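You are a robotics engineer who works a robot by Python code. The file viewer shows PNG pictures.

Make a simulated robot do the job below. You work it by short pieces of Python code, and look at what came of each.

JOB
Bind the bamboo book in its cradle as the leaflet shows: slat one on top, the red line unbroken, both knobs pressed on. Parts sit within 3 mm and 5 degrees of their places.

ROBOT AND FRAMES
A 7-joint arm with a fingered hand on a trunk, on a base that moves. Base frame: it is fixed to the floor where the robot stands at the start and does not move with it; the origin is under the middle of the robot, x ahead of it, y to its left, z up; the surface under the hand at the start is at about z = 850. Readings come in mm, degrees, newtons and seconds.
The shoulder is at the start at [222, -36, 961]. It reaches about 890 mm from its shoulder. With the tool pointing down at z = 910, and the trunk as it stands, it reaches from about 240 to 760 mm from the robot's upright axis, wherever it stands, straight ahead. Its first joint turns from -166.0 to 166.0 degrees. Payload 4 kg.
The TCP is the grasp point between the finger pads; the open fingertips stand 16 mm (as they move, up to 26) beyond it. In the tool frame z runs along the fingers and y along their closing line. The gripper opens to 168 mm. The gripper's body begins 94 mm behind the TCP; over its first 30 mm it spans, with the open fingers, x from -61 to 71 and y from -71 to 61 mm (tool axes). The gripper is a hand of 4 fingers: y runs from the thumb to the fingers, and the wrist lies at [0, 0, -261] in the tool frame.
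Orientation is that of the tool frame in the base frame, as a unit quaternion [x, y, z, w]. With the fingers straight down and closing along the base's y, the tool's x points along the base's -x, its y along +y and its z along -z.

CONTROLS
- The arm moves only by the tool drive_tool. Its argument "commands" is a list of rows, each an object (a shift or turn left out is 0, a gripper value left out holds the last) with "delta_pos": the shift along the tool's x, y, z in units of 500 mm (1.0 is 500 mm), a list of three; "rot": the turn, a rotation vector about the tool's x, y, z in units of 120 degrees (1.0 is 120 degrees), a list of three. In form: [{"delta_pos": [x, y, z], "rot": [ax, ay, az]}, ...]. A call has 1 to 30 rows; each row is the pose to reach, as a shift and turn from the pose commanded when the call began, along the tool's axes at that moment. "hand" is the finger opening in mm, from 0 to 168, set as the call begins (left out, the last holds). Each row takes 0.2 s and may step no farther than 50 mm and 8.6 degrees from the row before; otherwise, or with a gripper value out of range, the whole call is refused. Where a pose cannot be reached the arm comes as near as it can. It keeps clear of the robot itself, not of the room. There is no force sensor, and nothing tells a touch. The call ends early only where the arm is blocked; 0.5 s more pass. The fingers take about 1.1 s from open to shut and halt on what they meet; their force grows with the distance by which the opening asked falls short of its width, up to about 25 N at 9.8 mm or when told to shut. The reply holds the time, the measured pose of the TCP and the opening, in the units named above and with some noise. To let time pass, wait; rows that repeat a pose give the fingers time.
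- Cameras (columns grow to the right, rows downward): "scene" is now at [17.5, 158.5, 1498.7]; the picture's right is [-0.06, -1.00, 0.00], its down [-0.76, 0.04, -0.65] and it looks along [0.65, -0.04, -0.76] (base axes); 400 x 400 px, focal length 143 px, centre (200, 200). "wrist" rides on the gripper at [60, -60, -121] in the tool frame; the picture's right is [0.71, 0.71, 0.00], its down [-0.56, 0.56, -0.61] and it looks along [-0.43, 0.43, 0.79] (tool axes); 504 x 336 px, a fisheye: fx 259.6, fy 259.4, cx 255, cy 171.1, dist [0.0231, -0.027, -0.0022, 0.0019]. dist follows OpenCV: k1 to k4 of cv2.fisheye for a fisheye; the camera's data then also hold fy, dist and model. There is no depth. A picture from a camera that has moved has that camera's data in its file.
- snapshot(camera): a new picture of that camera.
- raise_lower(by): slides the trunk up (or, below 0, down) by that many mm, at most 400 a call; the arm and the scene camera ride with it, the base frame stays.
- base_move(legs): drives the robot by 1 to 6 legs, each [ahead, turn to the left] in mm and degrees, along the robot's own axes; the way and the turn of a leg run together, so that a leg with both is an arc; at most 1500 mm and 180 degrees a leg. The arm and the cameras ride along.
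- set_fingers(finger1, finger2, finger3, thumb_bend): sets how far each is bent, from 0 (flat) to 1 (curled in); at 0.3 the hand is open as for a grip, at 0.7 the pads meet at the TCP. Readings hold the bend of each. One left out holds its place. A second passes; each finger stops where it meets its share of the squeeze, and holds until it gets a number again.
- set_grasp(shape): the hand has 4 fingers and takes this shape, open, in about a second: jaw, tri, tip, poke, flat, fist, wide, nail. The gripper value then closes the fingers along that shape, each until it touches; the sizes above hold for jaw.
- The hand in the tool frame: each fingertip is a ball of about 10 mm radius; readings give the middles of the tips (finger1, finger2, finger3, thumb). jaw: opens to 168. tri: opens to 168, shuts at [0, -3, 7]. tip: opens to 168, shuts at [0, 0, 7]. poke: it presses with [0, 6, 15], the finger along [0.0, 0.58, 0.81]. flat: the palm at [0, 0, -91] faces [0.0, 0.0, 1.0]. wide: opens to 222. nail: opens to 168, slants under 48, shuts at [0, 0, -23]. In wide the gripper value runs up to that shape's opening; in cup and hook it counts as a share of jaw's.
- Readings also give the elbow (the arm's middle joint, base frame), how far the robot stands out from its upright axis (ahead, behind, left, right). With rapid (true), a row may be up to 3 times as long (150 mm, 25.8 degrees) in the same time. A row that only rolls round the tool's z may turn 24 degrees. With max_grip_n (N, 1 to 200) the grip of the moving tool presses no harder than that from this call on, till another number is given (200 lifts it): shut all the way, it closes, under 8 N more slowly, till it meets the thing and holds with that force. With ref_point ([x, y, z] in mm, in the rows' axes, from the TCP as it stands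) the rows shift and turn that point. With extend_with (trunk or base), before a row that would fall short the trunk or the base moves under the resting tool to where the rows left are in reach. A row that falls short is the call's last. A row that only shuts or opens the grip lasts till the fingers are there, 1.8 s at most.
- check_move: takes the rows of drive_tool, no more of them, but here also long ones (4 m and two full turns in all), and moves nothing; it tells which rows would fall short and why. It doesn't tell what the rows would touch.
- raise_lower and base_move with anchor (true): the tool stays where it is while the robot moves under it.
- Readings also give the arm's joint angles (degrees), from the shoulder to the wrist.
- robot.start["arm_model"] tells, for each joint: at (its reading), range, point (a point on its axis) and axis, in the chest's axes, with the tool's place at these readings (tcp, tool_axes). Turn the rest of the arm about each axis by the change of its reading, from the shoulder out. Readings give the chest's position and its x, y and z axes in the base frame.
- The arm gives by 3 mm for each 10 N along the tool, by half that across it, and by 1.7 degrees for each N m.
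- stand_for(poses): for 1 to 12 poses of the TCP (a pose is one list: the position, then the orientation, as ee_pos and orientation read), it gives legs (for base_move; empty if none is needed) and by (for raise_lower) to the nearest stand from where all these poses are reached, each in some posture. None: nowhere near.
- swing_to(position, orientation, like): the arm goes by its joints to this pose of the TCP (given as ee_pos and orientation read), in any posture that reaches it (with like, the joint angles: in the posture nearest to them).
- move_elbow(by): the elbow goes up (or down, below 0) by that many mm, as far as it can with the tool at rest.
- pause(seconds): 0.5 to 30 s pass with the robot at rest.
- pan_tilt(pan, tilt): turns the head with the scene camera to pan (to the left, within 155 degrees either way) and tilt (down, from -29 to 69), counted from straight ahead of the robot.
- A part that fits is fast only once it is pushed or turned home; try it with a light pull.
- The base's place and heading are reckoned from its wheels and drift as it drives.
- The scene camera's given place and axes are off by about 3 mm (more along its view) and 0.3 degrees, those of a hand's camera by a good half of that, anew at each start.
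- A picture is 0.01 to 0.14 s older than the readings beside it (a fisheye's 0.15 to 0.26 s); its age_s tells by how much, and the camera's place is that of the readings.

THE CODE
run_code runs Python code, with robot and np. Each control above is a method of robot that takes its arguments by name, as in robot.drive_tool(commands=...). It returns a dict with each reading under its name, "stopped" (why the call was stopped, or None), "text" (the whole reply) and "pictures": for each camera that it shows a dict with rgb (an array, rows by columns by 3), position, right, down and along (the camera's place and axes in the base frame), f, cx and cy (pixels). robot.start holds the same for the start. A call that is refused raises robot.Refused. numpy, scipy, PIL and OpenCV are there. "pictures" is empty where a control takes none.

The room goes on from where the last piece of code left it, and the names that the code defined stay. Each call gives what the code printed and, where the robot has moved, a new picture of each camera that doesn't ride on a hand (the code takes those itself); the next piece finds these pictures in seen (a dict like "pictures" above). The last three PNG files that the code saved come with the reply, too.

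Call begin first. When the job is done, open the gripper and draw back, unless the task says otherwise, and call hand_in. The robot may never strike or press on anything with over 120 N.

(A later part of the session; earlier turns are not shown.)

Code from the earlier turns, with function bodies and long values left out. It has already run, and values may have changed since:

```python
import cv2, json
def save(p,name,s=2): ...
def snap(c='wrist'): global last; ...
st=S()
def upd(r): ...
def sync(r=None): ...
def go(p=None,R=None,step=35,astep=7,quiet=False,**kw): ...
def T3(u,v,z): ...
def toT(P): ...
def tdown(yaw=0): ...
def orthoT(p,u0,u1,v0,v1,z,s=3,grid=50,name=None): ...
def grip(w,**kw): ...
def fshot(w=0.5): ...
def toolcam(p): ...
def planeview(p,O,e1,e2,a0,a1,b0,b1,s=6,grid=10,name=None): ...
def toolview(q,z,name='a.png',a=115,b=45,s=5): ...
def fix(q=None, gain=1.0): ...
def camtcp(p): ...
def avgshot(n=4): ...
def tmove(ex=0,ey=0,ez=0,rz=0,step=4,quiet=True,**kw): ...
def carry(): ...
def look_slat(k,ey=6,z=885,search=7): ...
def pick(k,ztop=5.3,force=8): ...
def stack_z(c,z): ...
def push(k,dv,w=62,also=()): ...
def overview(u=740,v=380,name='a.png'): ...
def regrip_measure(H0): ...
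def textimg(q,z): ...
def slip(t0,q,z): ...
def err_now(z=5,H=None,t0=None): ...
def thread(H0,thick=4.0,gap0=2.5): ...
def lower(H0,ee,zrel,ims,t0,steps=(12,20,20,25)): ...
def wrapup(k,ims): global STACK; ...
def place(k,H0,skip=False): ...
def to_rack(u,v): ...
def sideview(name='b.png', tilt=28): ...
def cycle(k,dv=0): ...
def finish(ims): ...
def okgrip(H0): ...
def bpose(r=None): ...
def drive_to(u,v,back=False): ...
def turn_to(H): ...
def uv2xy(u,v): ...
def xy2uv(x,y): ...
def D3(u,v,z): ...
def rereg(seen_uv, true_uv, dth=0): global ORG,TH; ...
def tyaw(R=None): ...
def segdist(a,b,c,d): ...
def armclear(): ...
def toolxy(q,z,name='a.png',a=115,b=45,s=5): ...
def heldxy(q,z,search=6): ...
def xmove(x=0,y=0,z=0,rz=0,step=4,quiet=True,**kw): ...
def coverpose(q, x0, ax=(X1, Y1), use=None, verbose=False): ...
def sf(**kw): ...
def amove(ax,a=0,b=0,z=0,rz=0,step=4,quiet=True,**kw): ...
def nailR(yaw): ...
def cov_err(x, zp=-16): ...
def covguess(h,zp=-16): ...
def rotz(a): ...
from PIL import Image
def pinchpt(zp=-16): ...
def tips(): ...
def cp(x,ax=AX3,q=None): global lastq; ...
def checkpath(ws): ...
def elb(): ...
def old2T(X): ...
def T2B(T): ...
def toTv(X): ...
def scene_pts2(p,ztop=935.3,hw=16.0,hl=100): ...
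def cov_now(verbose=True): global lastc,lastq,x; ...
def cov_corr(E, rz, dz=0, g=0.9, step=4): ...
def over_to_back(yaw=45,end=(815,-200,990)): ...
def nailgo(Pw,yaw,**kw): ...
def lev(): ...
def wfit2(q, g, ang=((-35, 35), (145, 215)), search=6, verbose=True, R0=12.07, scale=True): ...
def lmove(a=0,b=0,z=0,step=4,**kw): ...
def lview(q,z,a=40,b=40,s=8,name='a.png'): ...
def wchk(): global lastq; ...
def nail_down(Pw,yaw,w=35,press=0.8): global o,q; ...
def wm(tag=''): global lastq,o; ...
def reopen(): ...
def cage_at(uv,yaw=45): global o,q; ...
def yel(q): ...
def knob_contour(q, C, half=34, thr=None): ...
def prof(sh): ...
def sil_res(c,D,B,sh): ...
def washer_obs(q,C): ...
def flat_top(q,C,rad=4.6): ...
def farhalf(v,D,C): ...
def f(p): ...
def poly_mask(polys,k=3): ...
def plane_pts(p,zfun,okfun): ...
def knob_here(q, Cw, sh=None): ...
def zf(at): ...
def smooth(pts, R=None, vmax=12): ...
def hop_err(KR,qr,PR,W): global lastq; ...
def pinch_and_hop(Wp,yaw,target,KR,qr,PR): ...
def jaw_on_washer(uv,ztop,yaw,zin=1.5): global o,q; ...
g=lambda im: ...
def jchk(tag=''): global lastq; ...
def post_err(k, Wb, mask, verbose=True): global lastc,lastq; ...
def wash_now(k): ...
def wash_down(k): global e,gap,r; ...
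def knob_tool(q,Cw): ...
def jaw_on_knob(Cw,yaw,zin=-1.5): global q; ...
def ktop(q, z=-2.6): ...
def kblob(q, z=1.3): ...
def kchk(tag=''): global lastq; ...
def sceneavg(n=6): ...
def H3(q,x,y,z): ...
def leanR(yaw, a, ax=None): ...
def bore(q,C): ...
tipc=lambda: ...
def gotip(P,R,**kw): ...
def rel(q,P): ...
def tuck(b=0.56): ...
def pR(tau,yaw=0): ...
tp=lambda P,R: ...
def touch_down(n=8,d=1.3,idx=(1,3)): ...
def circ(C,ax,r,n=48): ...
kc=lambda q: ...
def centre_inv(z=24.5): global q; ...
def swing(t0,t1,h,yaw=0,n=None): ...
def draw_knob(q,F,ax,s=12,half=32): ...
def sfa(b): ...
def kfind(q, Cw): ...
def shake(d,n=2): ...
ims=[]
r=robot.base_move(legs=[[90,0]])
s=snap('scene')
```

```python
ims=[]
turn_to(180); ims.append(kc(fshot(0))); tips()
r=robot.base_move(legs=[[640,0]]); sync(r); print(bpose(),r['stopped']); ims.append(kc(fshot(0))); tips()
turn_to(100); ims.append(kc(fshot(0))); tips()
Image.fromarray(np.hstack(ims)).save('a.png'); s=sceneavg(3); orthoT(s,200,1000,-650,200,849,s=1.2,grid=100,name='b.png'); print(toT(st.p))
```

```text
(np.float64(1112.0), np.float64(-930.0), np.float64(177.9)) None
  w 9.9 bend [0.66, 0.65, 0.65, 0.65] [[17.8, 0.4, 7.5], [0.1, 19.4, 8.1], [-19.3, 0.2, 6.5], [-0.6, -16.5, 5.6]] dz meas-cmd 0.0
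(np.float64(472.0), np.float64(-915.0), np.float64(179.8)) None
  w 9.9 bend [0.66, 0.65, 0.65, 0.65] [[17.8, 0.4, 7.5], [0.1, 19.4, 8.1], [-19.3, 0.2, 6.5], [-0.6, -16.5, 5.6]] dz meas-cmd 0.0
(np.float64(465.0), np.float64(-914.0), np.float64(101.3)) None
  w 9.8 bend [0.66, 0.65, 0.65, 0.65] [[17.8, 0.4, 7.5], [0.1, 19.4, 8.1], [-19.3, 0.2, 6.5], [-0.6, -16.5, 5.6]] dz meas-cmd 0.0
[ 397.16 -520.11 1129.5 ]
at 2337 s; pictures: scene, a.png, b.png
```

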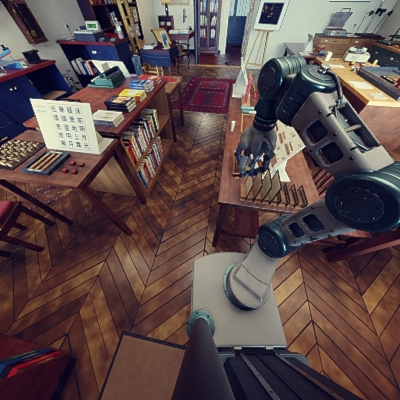

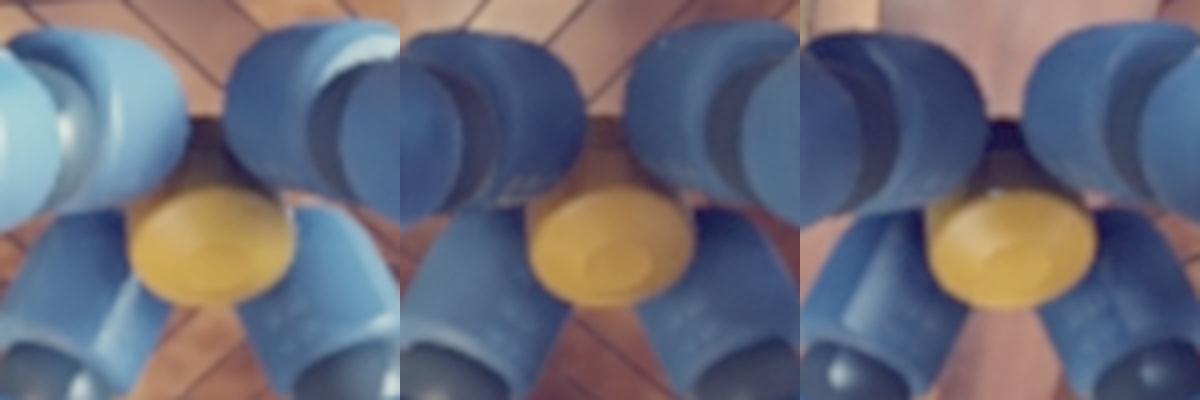

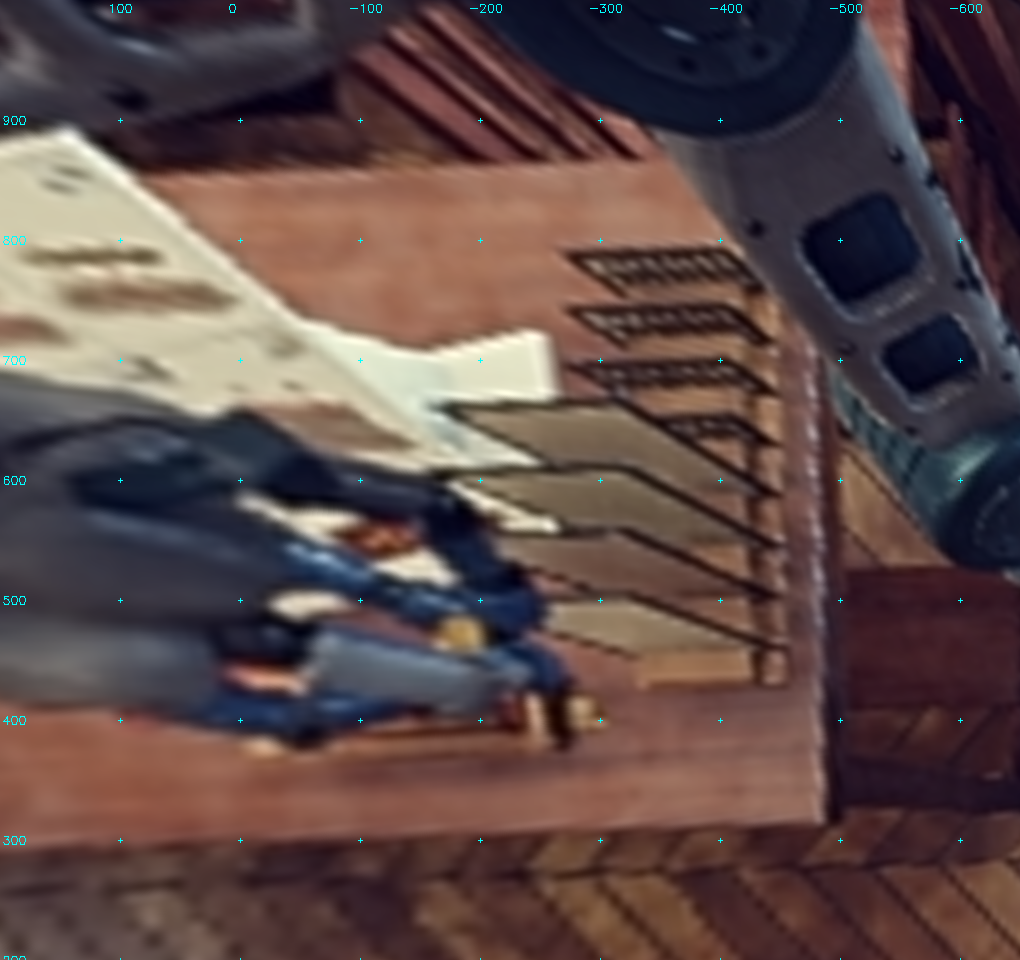

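```python
rereg((315,-487),(311,-515),1.83); print(bpose(),toT(st.p))
smooth([T3(352,-420,1120),T3(350,-415,1040)],vmax=20); go(None,tdown(45),astep=4,quiet=True)
q=avgshot(2); save(q,'a.png'); orthoT(q,280,520,-540,-100,849,s=2.2,grid=50,name='b.png'); tips(); print(elb(),st.r['joint angles'])
```

```text
(np.float64(447.0), np.float64(-947.0), np.float64(99.5)) [ 392.06 -550.71 1129.5 ]
  w 9.7 bend [0.66, 0.65, 0.65, 0.65] [[18.5, 0.0, 6.5], [0.1, 19.4, 8.1], [-19.3, 0.2, 6.5], [-0.6, -16.5, 5.6]] dz meas-cmd 1.3
[ 481. -673. 1292.] [35.1, -52.1, 8.4, 87.3, -0.4, 84.3, -18.1]
at 2342 s; pictures: scene, a.png, b.png
```

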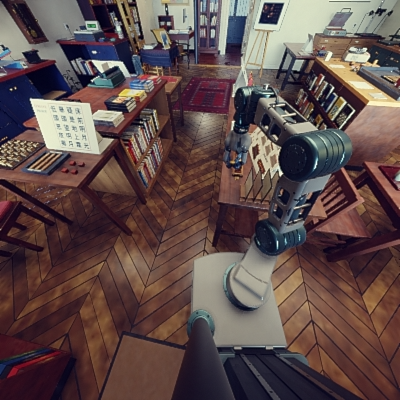

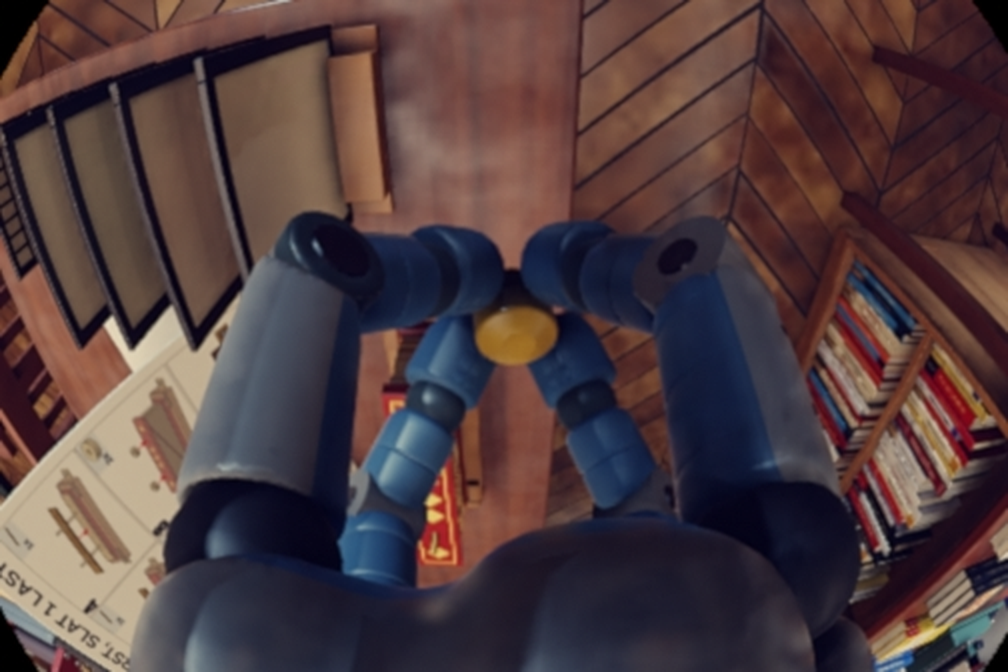

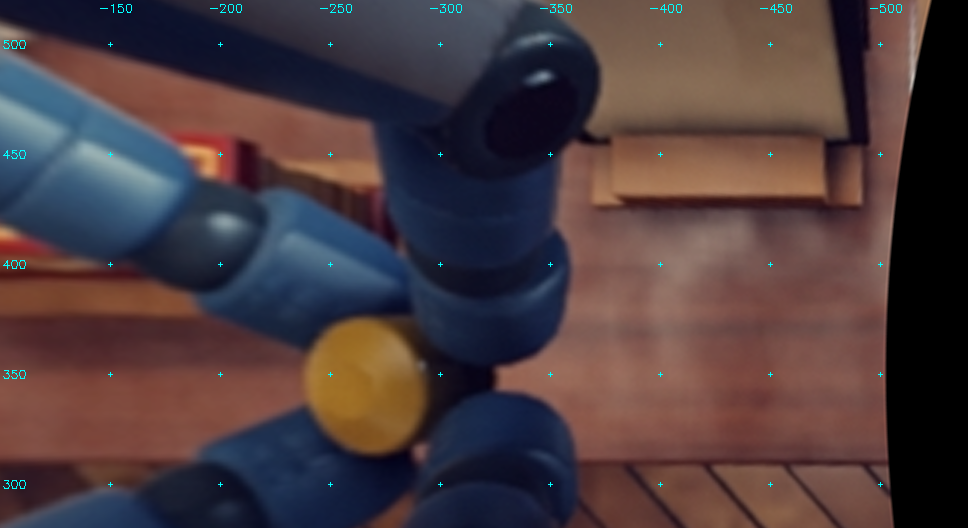

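```python
smooth([T3(360,-420,960),T3(361,-420,885)],vmax=14); q=avgshot(2); fix(q,0.5); print(toT(st.p),toT(st.mp),toT(camtcp(q)))
save(q,'a.png'); Image.fromarray(np.hstack([kc(q),cv2.resize(toolview(q,-6.3,None,a=25,b=25,s=8),(400,400))])).save('b.png'); tips()
```

```text
[ 361.11 -419.83  885.7 ] [ 361.5 -420.2  886.2] [ 360.92 -419.11  886.6 ]
  w 10.3 bend [0.65, 0.65, 0.65, 0.67] [[19.4, 0.4, 8.0], [0.1, 19.4, 8.1], [-19.1, -0.1, 7.4], [-1.1, -17.0, 7.0]] dz meas-cmd 0.5
at 2347 s; pictures: scene, a.png, b.png
```

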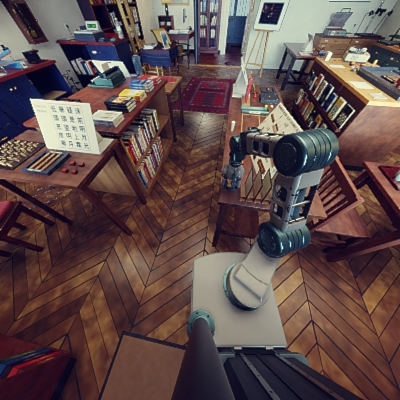

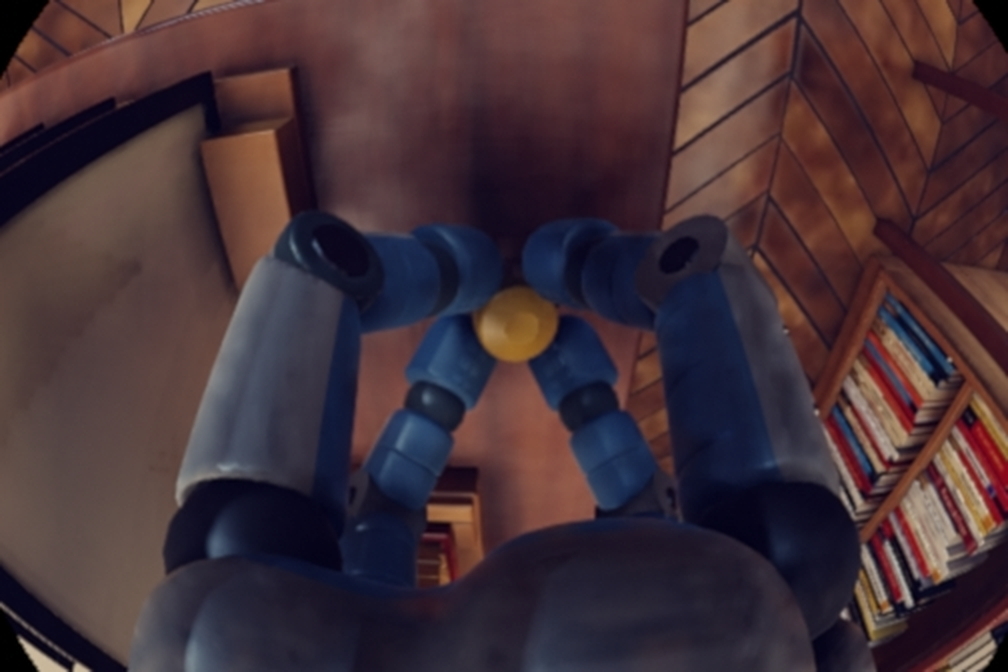

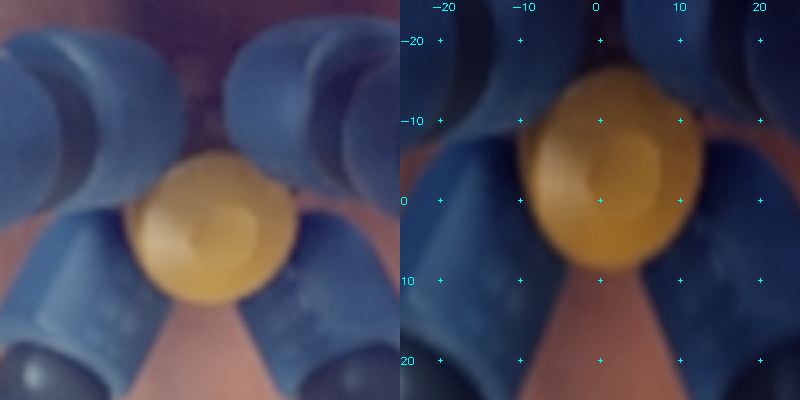

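```python
ims=[]
for z in (878,873,871.3):
    go(T3(361,-420,z),step=3,quiet=True); q=fshot(); ims.append(kc(q)); tips(); print(toT(camtcp(q)))
Image.fromarray(np.hstack(ims)).save('a.png')
```

```text
w 10.3 bend [0.65, 0.65, 0.65, 0.67] [[19.4, 0.4, 8.0], [0.1, 19.4, 8.1], [-19.1, -0.1, 7.4], [0.7, -17.2, 8.8]] dz meas-cmd 0.0
[ 359.68 -420.68  879.8 ]
  w 10.3 bend [0.65, 0.65, 0.65, 0.67] [[19.4, 0.4, 8.0], [0.1, 19.4, 8.1], [-19.1, -0.1, 7.4], [0.7, -17.2, 8.8]] dz meas-cmd -0.6
[ 358.86 -419.14  873.6 ]
  w 13.7 bend [0.65, 0.66, 0.66, 0.63] [[19.1, 0.6, 6.0], [0.6, 18.3, 6.3], [-18.9, -0.6, 6.7], [-0.7, -21.3, 4.8]] dz meas-cmd -0.6
[ 361.01 -419.57  871.22]
at 2350 s; pictures: scene, a.png
```

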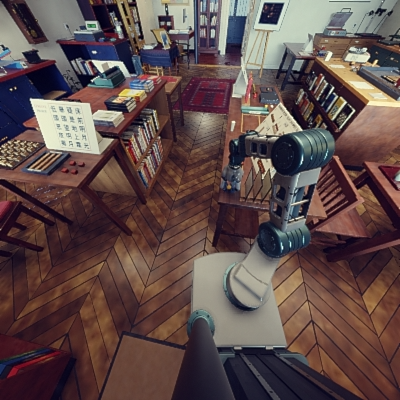

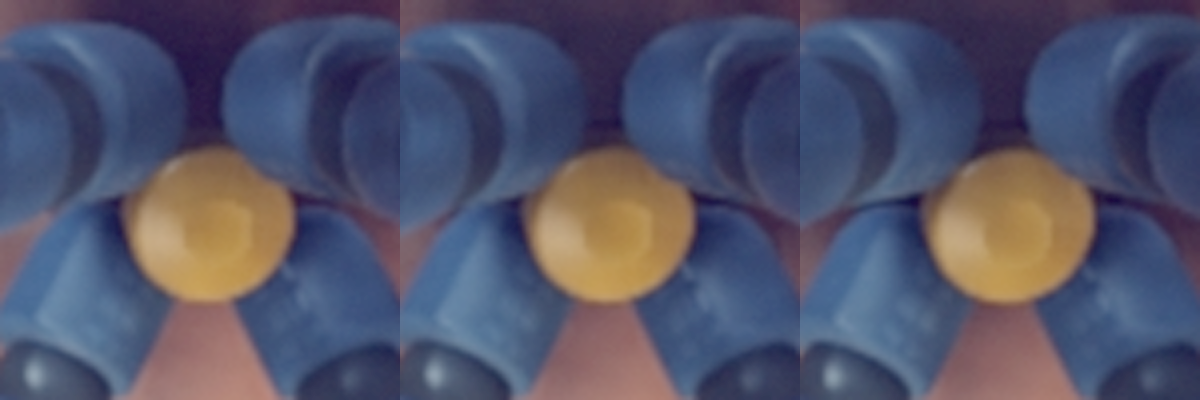

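```python
ims=[]
sfa(0.648); ims.append(kc(fshot())); tips()
for k in range(2):
    tmove(-1.3,2.4,0,step=1.5); q=fshot(); ims.append(kc(q)); tips()
Image.fromarray(np.hstack(ims)).save('a.png')
```

```text
w 16.4 bend [0.64, 0.64, 0.64, 0.65] [[21.8, -0.3, 7.3], [-0.3, 21.9, 5.7], [-21.9, -0.9, 6.1], [-0.4, -21.8, 7.1]] dz meas-cmd -0.5
  w 16.4 bend [0.64, 0.64, 0.64, 0.65] [[21.8, -0.3, 7.3], [-0.3, 21.9, 5.7], [-21.9, -0.9, 6.1], [-0.4, -21.8, 7.1]] dz meas-cmd -0.9
  w 16.4 bend [0.64, 0.64, 0.64, 0.65] [[21.8, -0.3, 7.3], [-0.3, 21.9, 5.7], [-22.1, -0.7, 6.6], [-0.4, -21.8, 7.1]] dz meas-cmd -0.5
at 2355 s; pictures: scene, a.png
```

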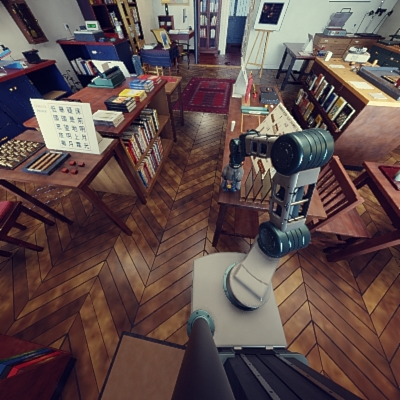

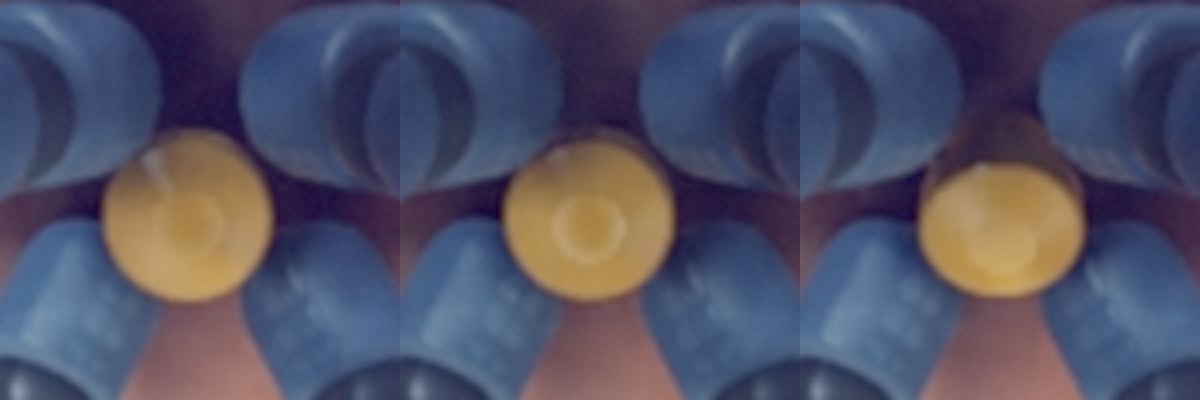

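```python
ims=[]
sfa(0.63); ims.append(kc(fshot())); sfa(0.60); q=fshot(); ims.append(kc(q))
o,KA=knob_tool(q,T3(361,-417,849))
smooth([st.p+[0,0,45]],vmax=8); q=fshot(); ims.append(kc(q)); o,KA=knob_tool(q,KA)
Image.fromarray(np.hstack(ims)).save('a.png'); Image.fromarray(draw_knob(q,KA,np.array([0,0,1.]))).save('b.png')
```

```text
knob top in tool [ 0.38  2.46 -1.47] foot [ 360.92 -411.8   847.98]
  knob top in tool [ 0.51  2.53 44.62] foot [ 361.38 -412.4   848.18]
at 2360 s; pictures: scene, a.png, b.png
```

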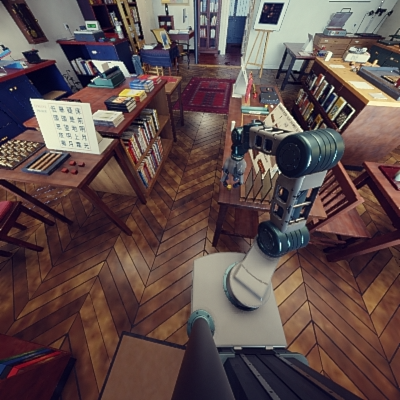

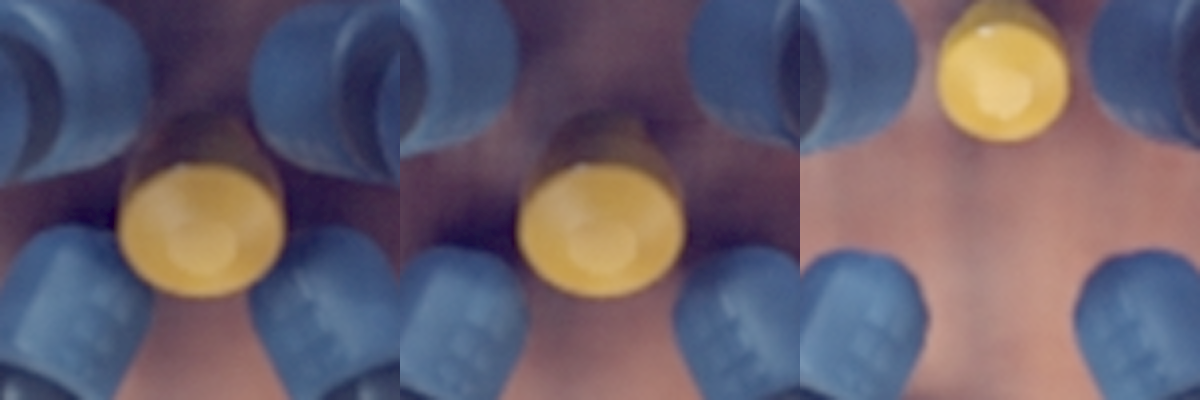

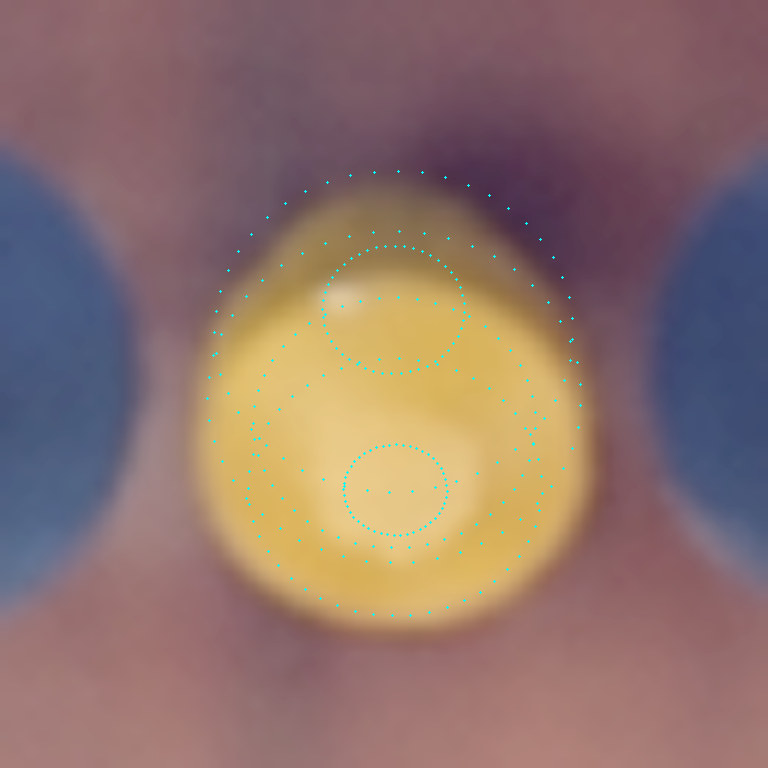

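```python
KAT=toT(KA)
smooth([T3(355,-420,1100),T3(385,-560,1200)],vmax=35)
r=robot.set_grasp(shape='jaw'); upd(r); grip(60)
r=robot.pan_tilt(pan=25,tilt=45); upd(r); s=sceneavg(3); save(s,'a.png'); orthoT(s,-900,700,-1300,1200,0,s=0.45,grid=200,name='b.png'); print(st.r['stands out'],st.r['trunk travel left (down, up)'],robot.start['trunk travel left (down, up)'])
```

```text
[469.0, 264.0, 267.0, 267.0] [-525.0, 65.0] [-525.0, 65.0]
at 2368 s; pictures: scene, a.png, b.png
```

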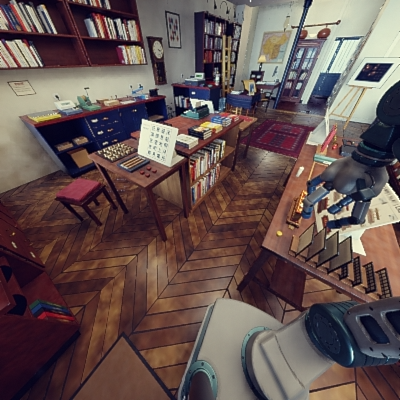

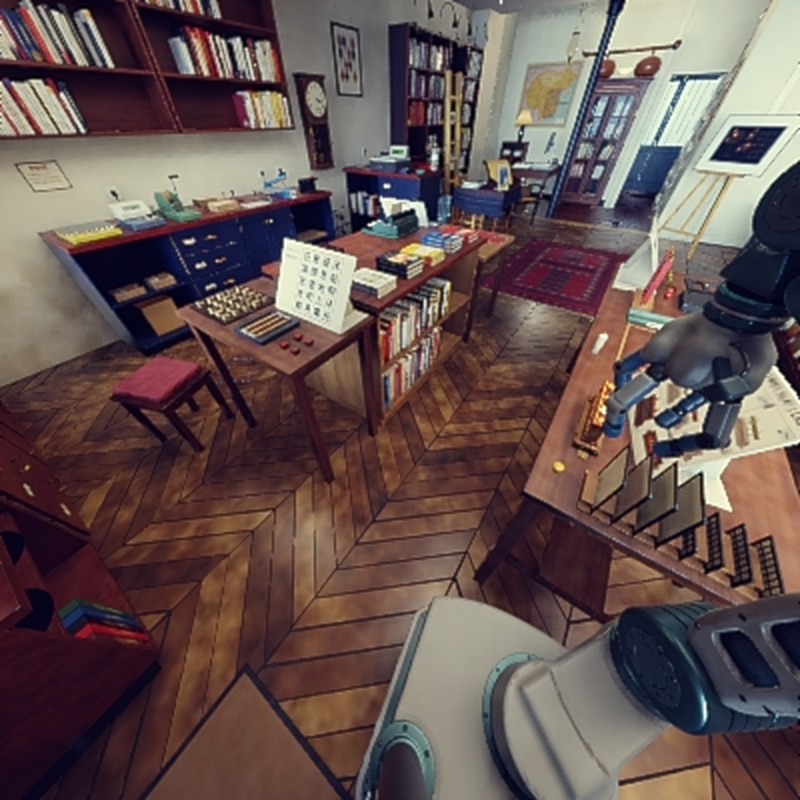

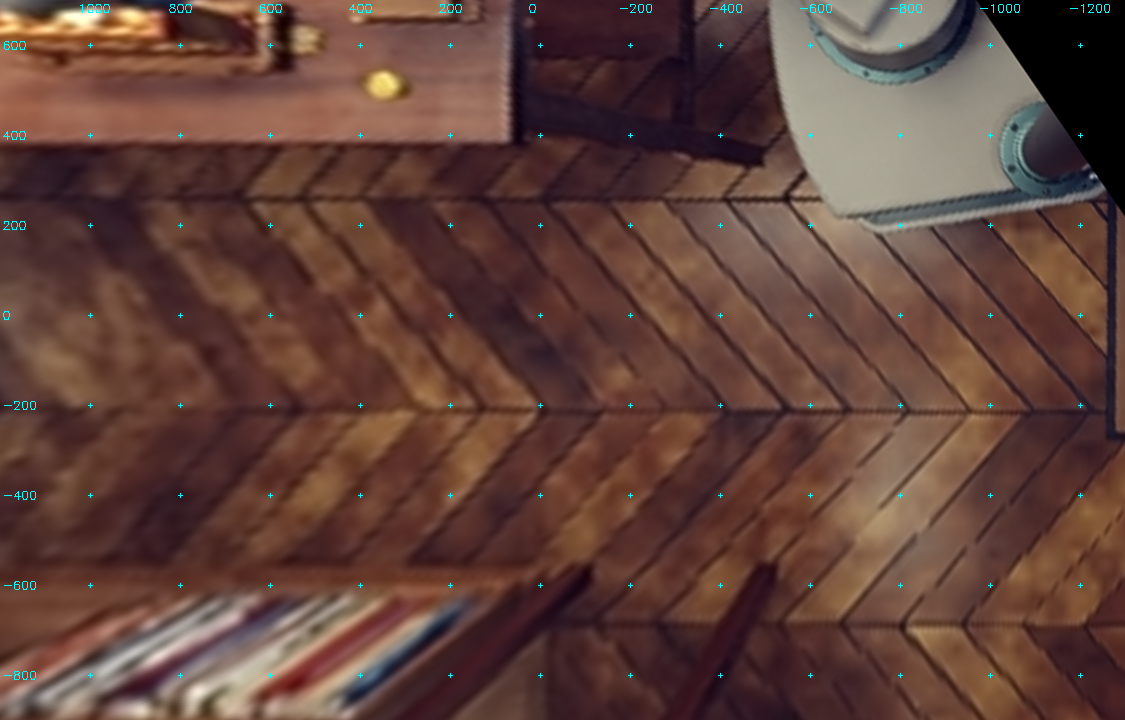

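```python
r=robot.pan_tilt(pan=0,tilt=50); upd(r)
drive_to(-110,-930); drive_to(-110,480); turn_to(0)
r=robot.pan_tilt(pan=10,tilt=45); upd(r); s=sceneavg(6); save(s,'a.png'); orthoT(s,250,950,-100,1150,849,s=1.0,grid=100,name='b.png'); print(toT(st.p))
```

```text
(np.float64(-97.0), np.float64(-936.0), np.float64(178.9)) None
(np.float64(-132.0), np.float64(533.0), np.float64(92.5)) None
(np.float64(-129.0), np.float64(532.0), np.float64(4.2)) None
[ 263.11  562.01 1199.4 ]
at 2392 s; pictures: scene, a.png, b.png
```

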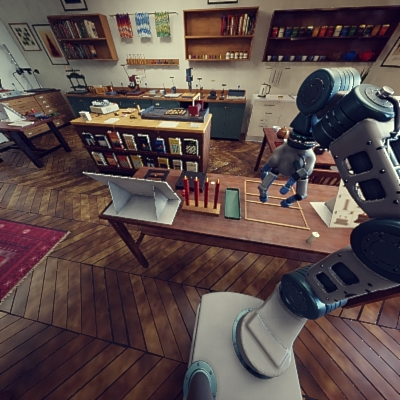

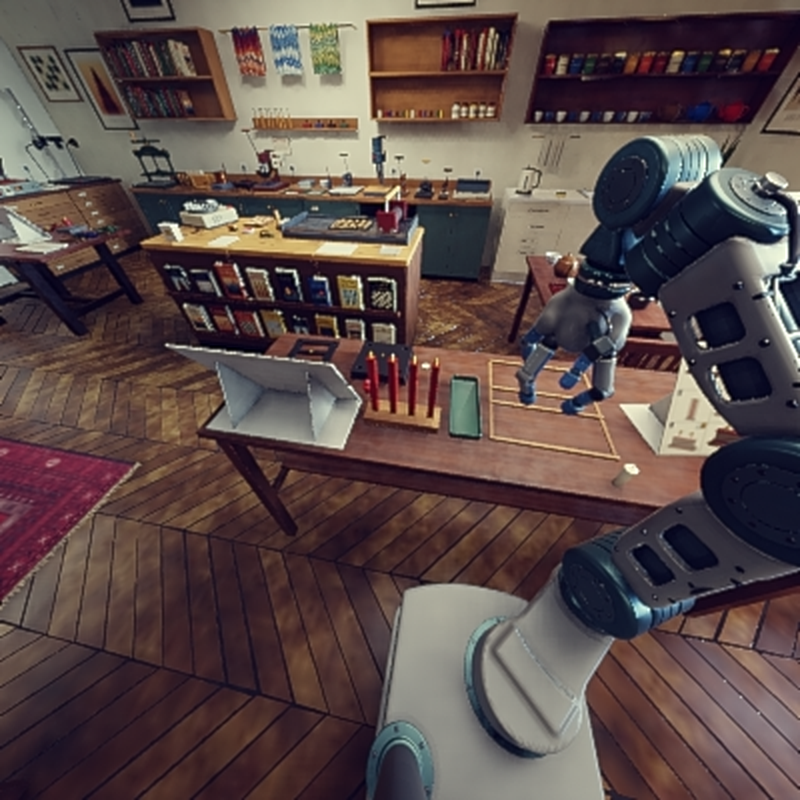

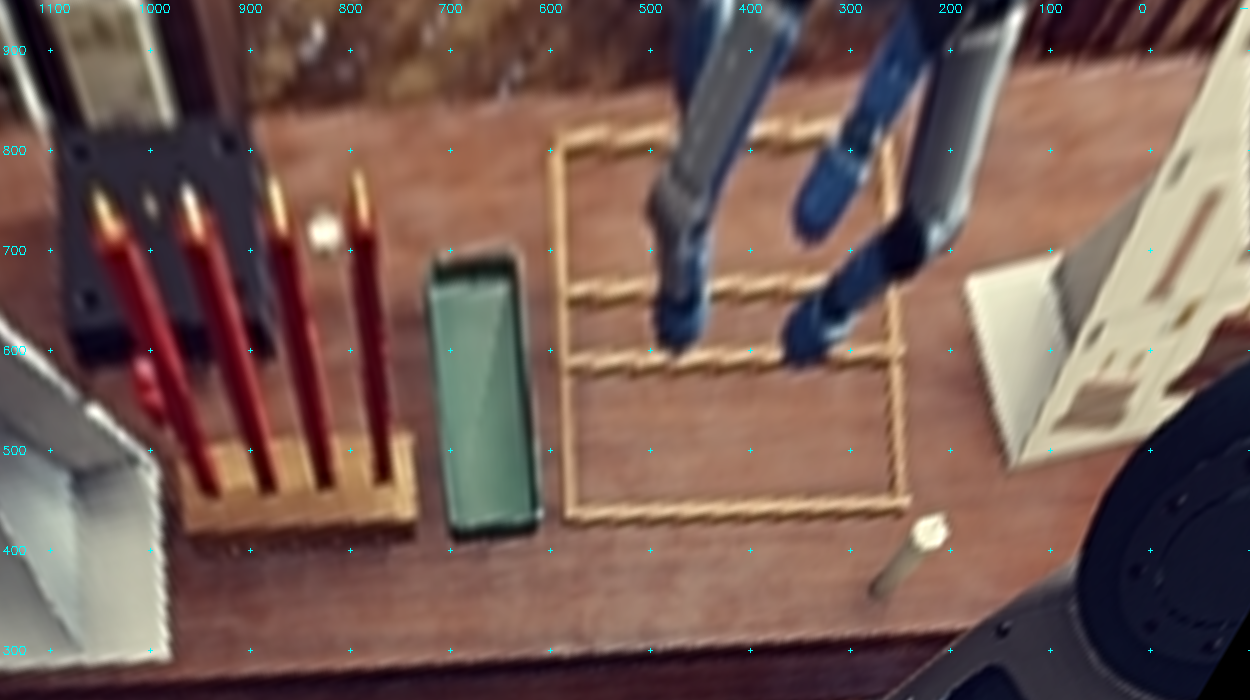

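```python
rereg((357,272),(358,238),2.9); print(bpose())
r=robot.raise_lower(by=60); sync(r)
drive_to(10,615); turn_to(0)
r=robot.pan_tilt(pan=0,tilt=50); upd(r); s=sceneavg(6); save(s,'a.png'); orthoT(s,200,950,0,1150,849,s=1.0,grid=100,name='b.png'); print(toT(st.p),st.r['stands out'])
```

```text
(np.float64(-114.0), np.float64(523.0), np.float64(1.3))
(np.float64(14.0), np.float64(614.0), np.float64(35.3)) None
(np.float64(13.0), np.float64(610.0), np.float64(1.0)) None
[ 408.37  620.87 1259.1 ] [469.0, 255.0, 267.0, 267.0]
at 2400 s; pictures: scene, a.png, b.png
```

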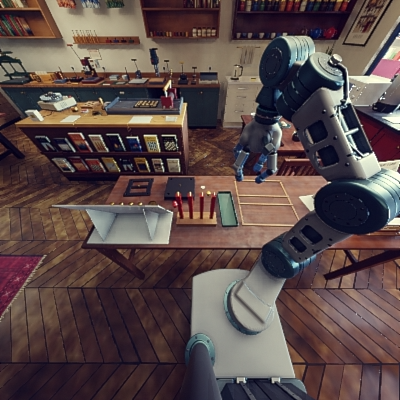

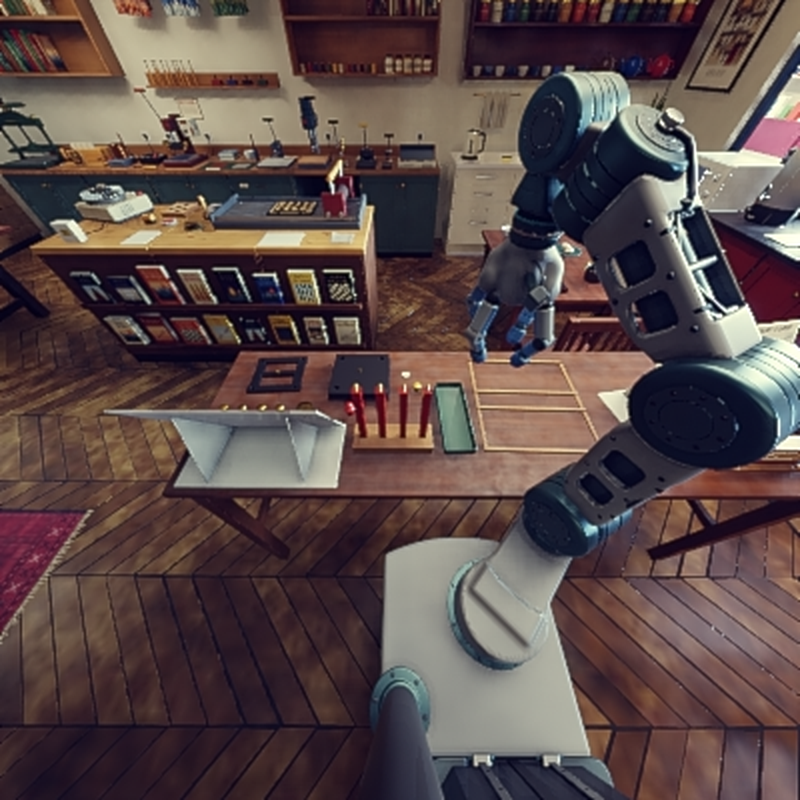

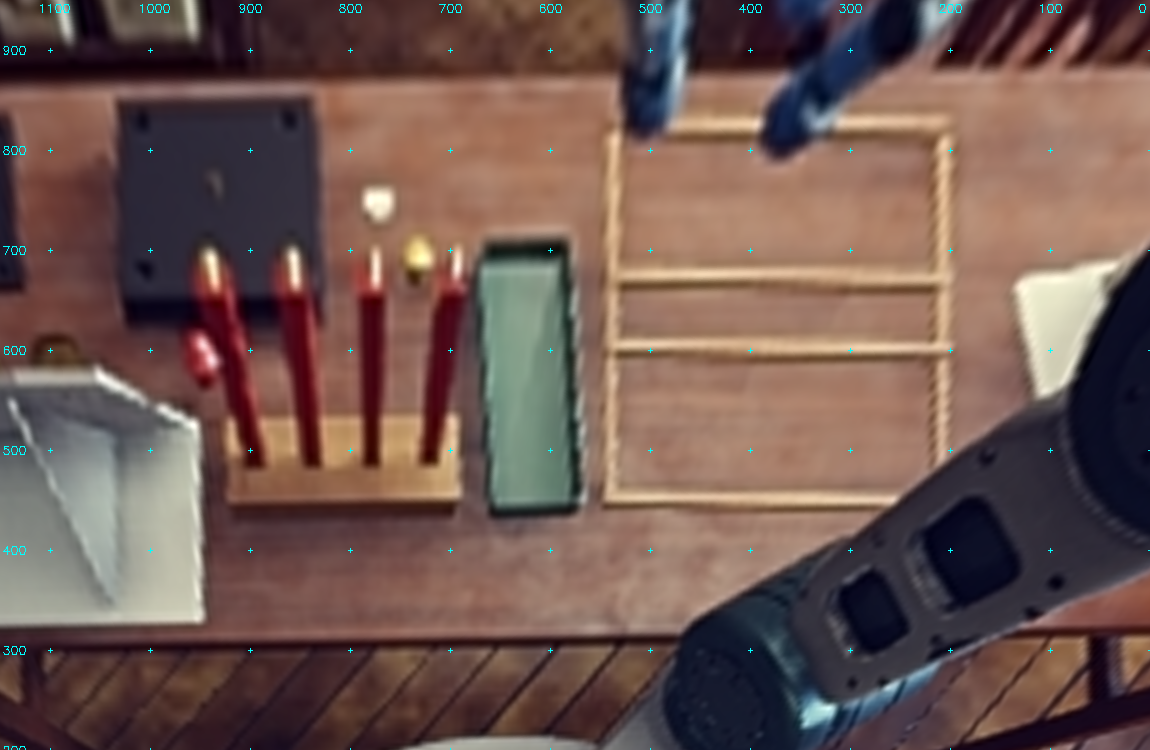

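```python
r=robot.base_move(legs=[[85,0]]); sync(r); print(bpose(),r['stopped'])
def shoulder():
    A=np.array(st.r['chest axes']); c0=np.array(robot.start['chest position']); A0=np.array(robot.start['chest axes'])
    return np.array(st.r['chest position'])+(A0@(np.array([222,-36,961])-c0))@A
def stickclear():
    el=np.array(st.r['elbow']); wr=st.mp+st.mR.apply([0,0,-261]); out=[]
    for a,b in((shoulder(),el),(el,wr),(wr,st.mp)):
        out.append(round(min(segdist(a,b,T3(475,v,860),T3(475,v,1060)) for v in (720,780,840,900))))
    return out
print(toT(shoulder()),stickclear())
checkpath([(T3(650,660,1150),tdown(-45)),(T3(730,720,1000),tdown(-45)),(T3(745,770,870),tdown(-45)),(T3(810,700,865),tdown(-45))])
go(T3(650,640,1150),tdown(-45),step=30,quiet=True); print(stickclear(),elb())
go(T3(730,700,1010),tdown(-45),step=25,quiet=True); print(stickclear(),elb(),st.r['joint angles'])
q=avgshot(3); save(q,'a.png'); orthoT(q,600,920,500,900,849,s=2.5,grid=50,name='b.png');
```

```text
(np.float64(99.0), np.float64(615.0), np.float64(1.1)) None
[ 323.31  580.83 1021.07] [206, 418, 223]
every row is in reach
fingertips at the last pose, as now bent (base frame): [[992.0, 593.0, 858.0], [1047.0, 582.0, 857.0], [1035.0, 527.0, 857.0], [980.0, 538.0, 857.0]]
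[203, 340, 214] [ 385.  544. 1348.]
[180, 259, 258] [ 464.  591. 1298.] [33.2, -54.0, 34.2, 68.4, -0.2, 77.6, -23.0]
at 2406 s; pictures: scene, a.png, b.png
```

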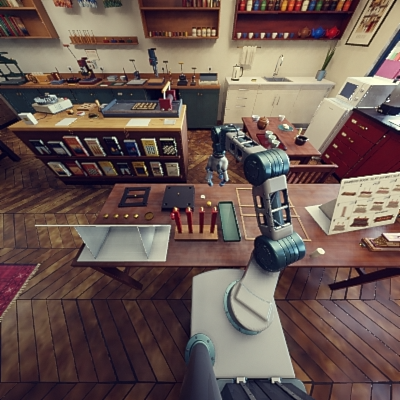

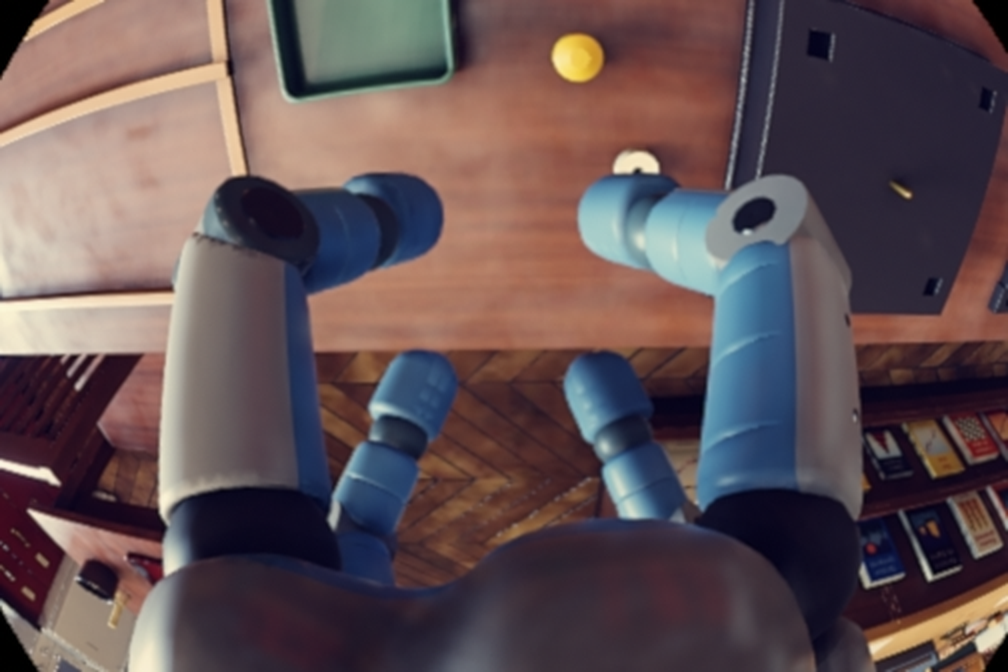

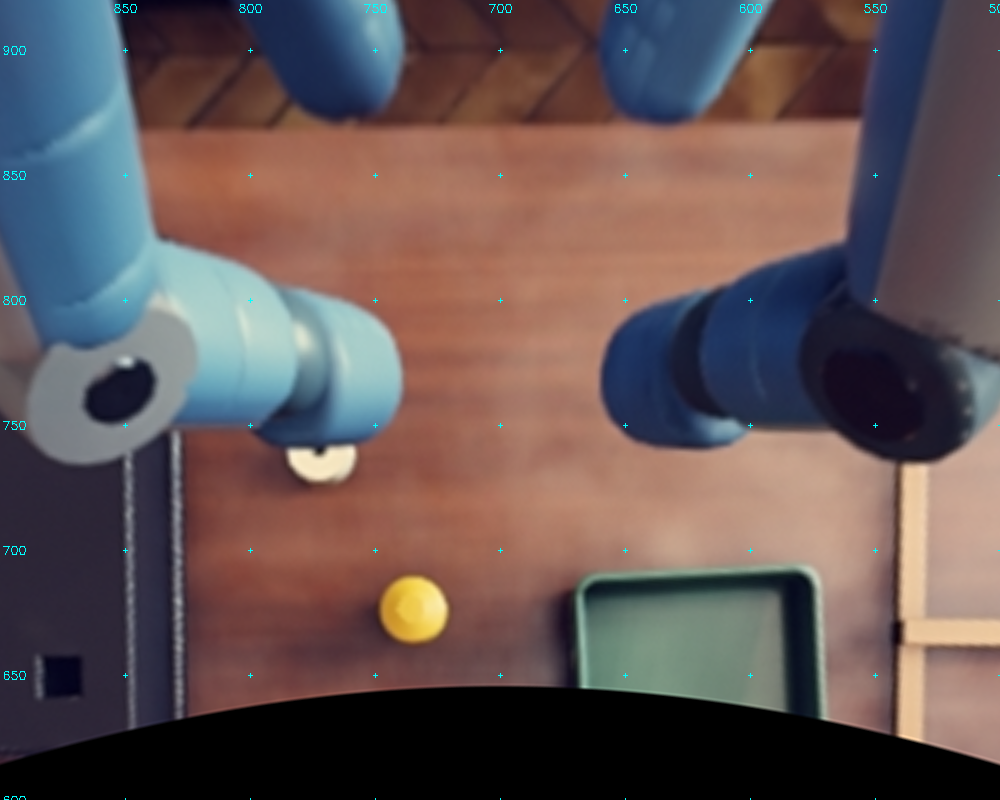

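```python
grip(36,max_grip_n=15); go(T3(739,765,930),tdown(-40),step=15,quiet=True); q=avgshot(3); save(q,'a.png'); tips()
tc=toolcam(q); planeview(tc,[0,-11,0],[1,0,0],[0,0,1],0,110,-100,30,s=6,name='b.png'); orthoT(q,640,860,660,900,849,s=4,grid=20,name='c.png');
print(stickclear())
```

```text
w 35.4 bend [0.62, 0.62, 0.62, 0.62] [[26.6, 0.5, 6.6], [0.0, 26.8, 6.4], [-26.3, 0.1, 7.0], [-0.1, -27.3, 6.5]] dz meas-cmd -2.4
[154, 207, 265]
at 2410 s; pictures: scene, a.png, b.png, c.png
```

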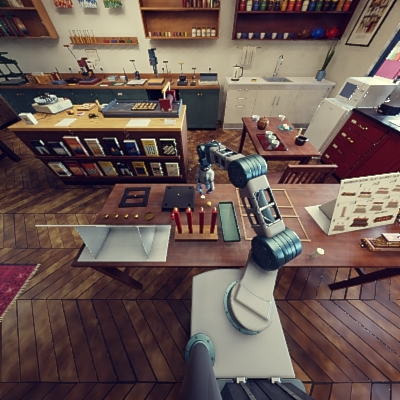

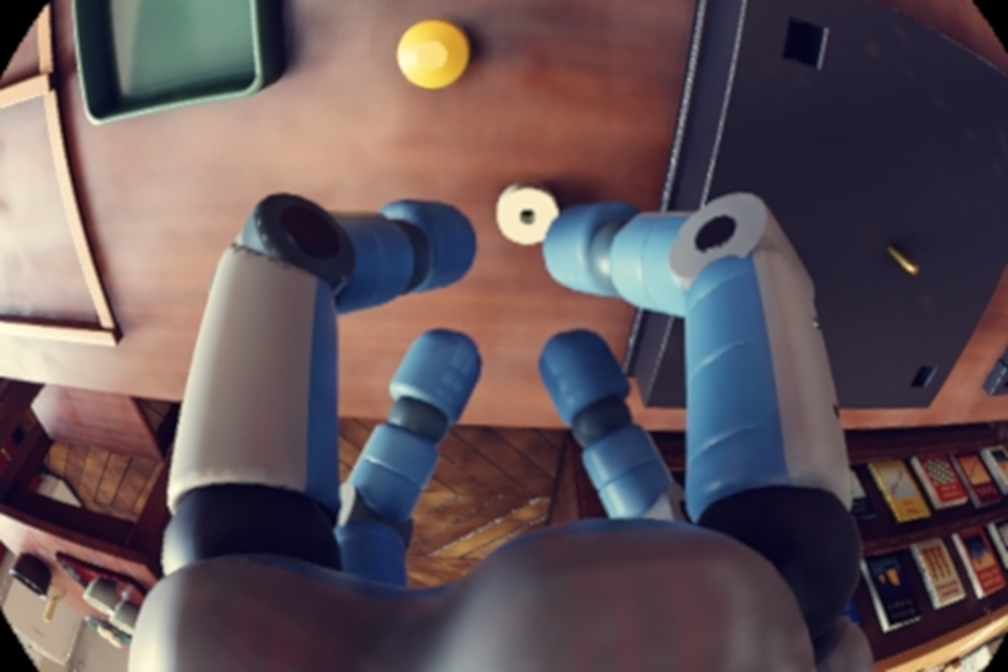

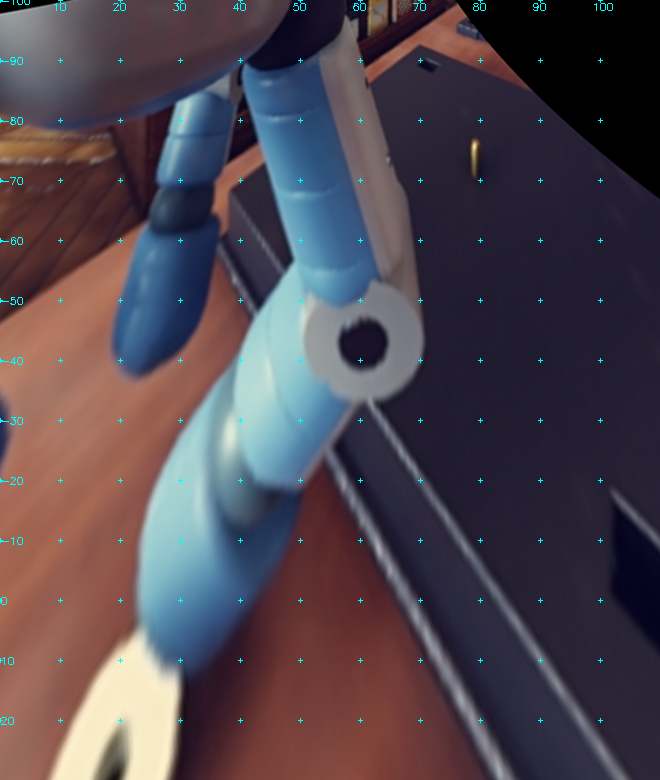

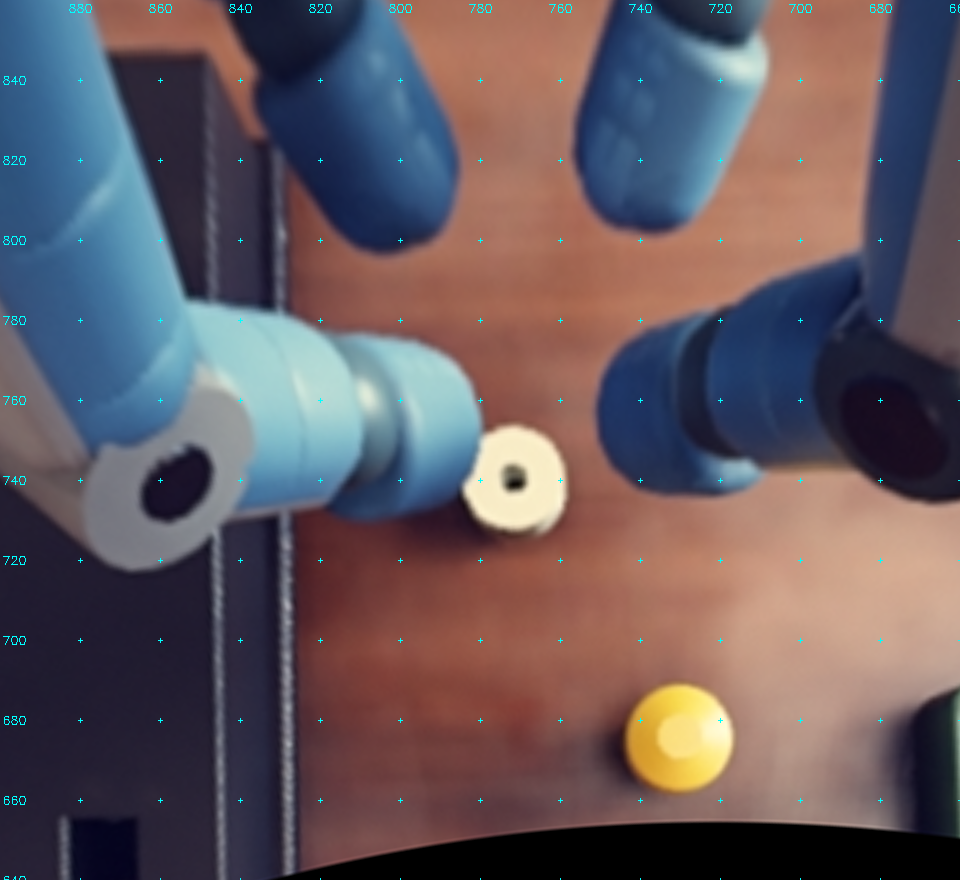

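```python
q=fshot(); KB=knob_here(q,T3(675,731,849)); print(toT(KB))
cage_at((737,771),yaw=-45); q=fshot(); print(toT(st.p),toT(st.mp),toT(camtcp(q))); Image.fromarray(np.hstack([kc(q),cv2.resize(toolview(q,10.6,None,a=25,b=25,s=8),(400,400))])).save('a.png'); print(stickclear())
```

```text
[673.02 733.57 849.71]
  washer [ 0.67 -1.17 26.94] rim 11.98 (iqr 0.18) -> z 28.1
  washer [-0.73  2.08 15.  ] rim 12.28 (iqr 0.15) -> z 12.7
  washer [ 0.09 -0.89 10.6 ] rim 12.16 (iqr 0.26) -> z 9.6
  w 26.8 bend [0.64, 0.64, 0.64, 0.64] [[22.7, 0.6, 6.1], [0.3, 22.7, 5.5], [-22.6, 0.2, 6.7], [0.3, -23.4, 6.8]] dz meas-cmd -1.9
[738.89 770.54 869.73] [737.78 768.99 867.8 ] [738.43 771.26 868.07]
[143, 184, 263]
at 2417 s; pictures: scene, a.png
```

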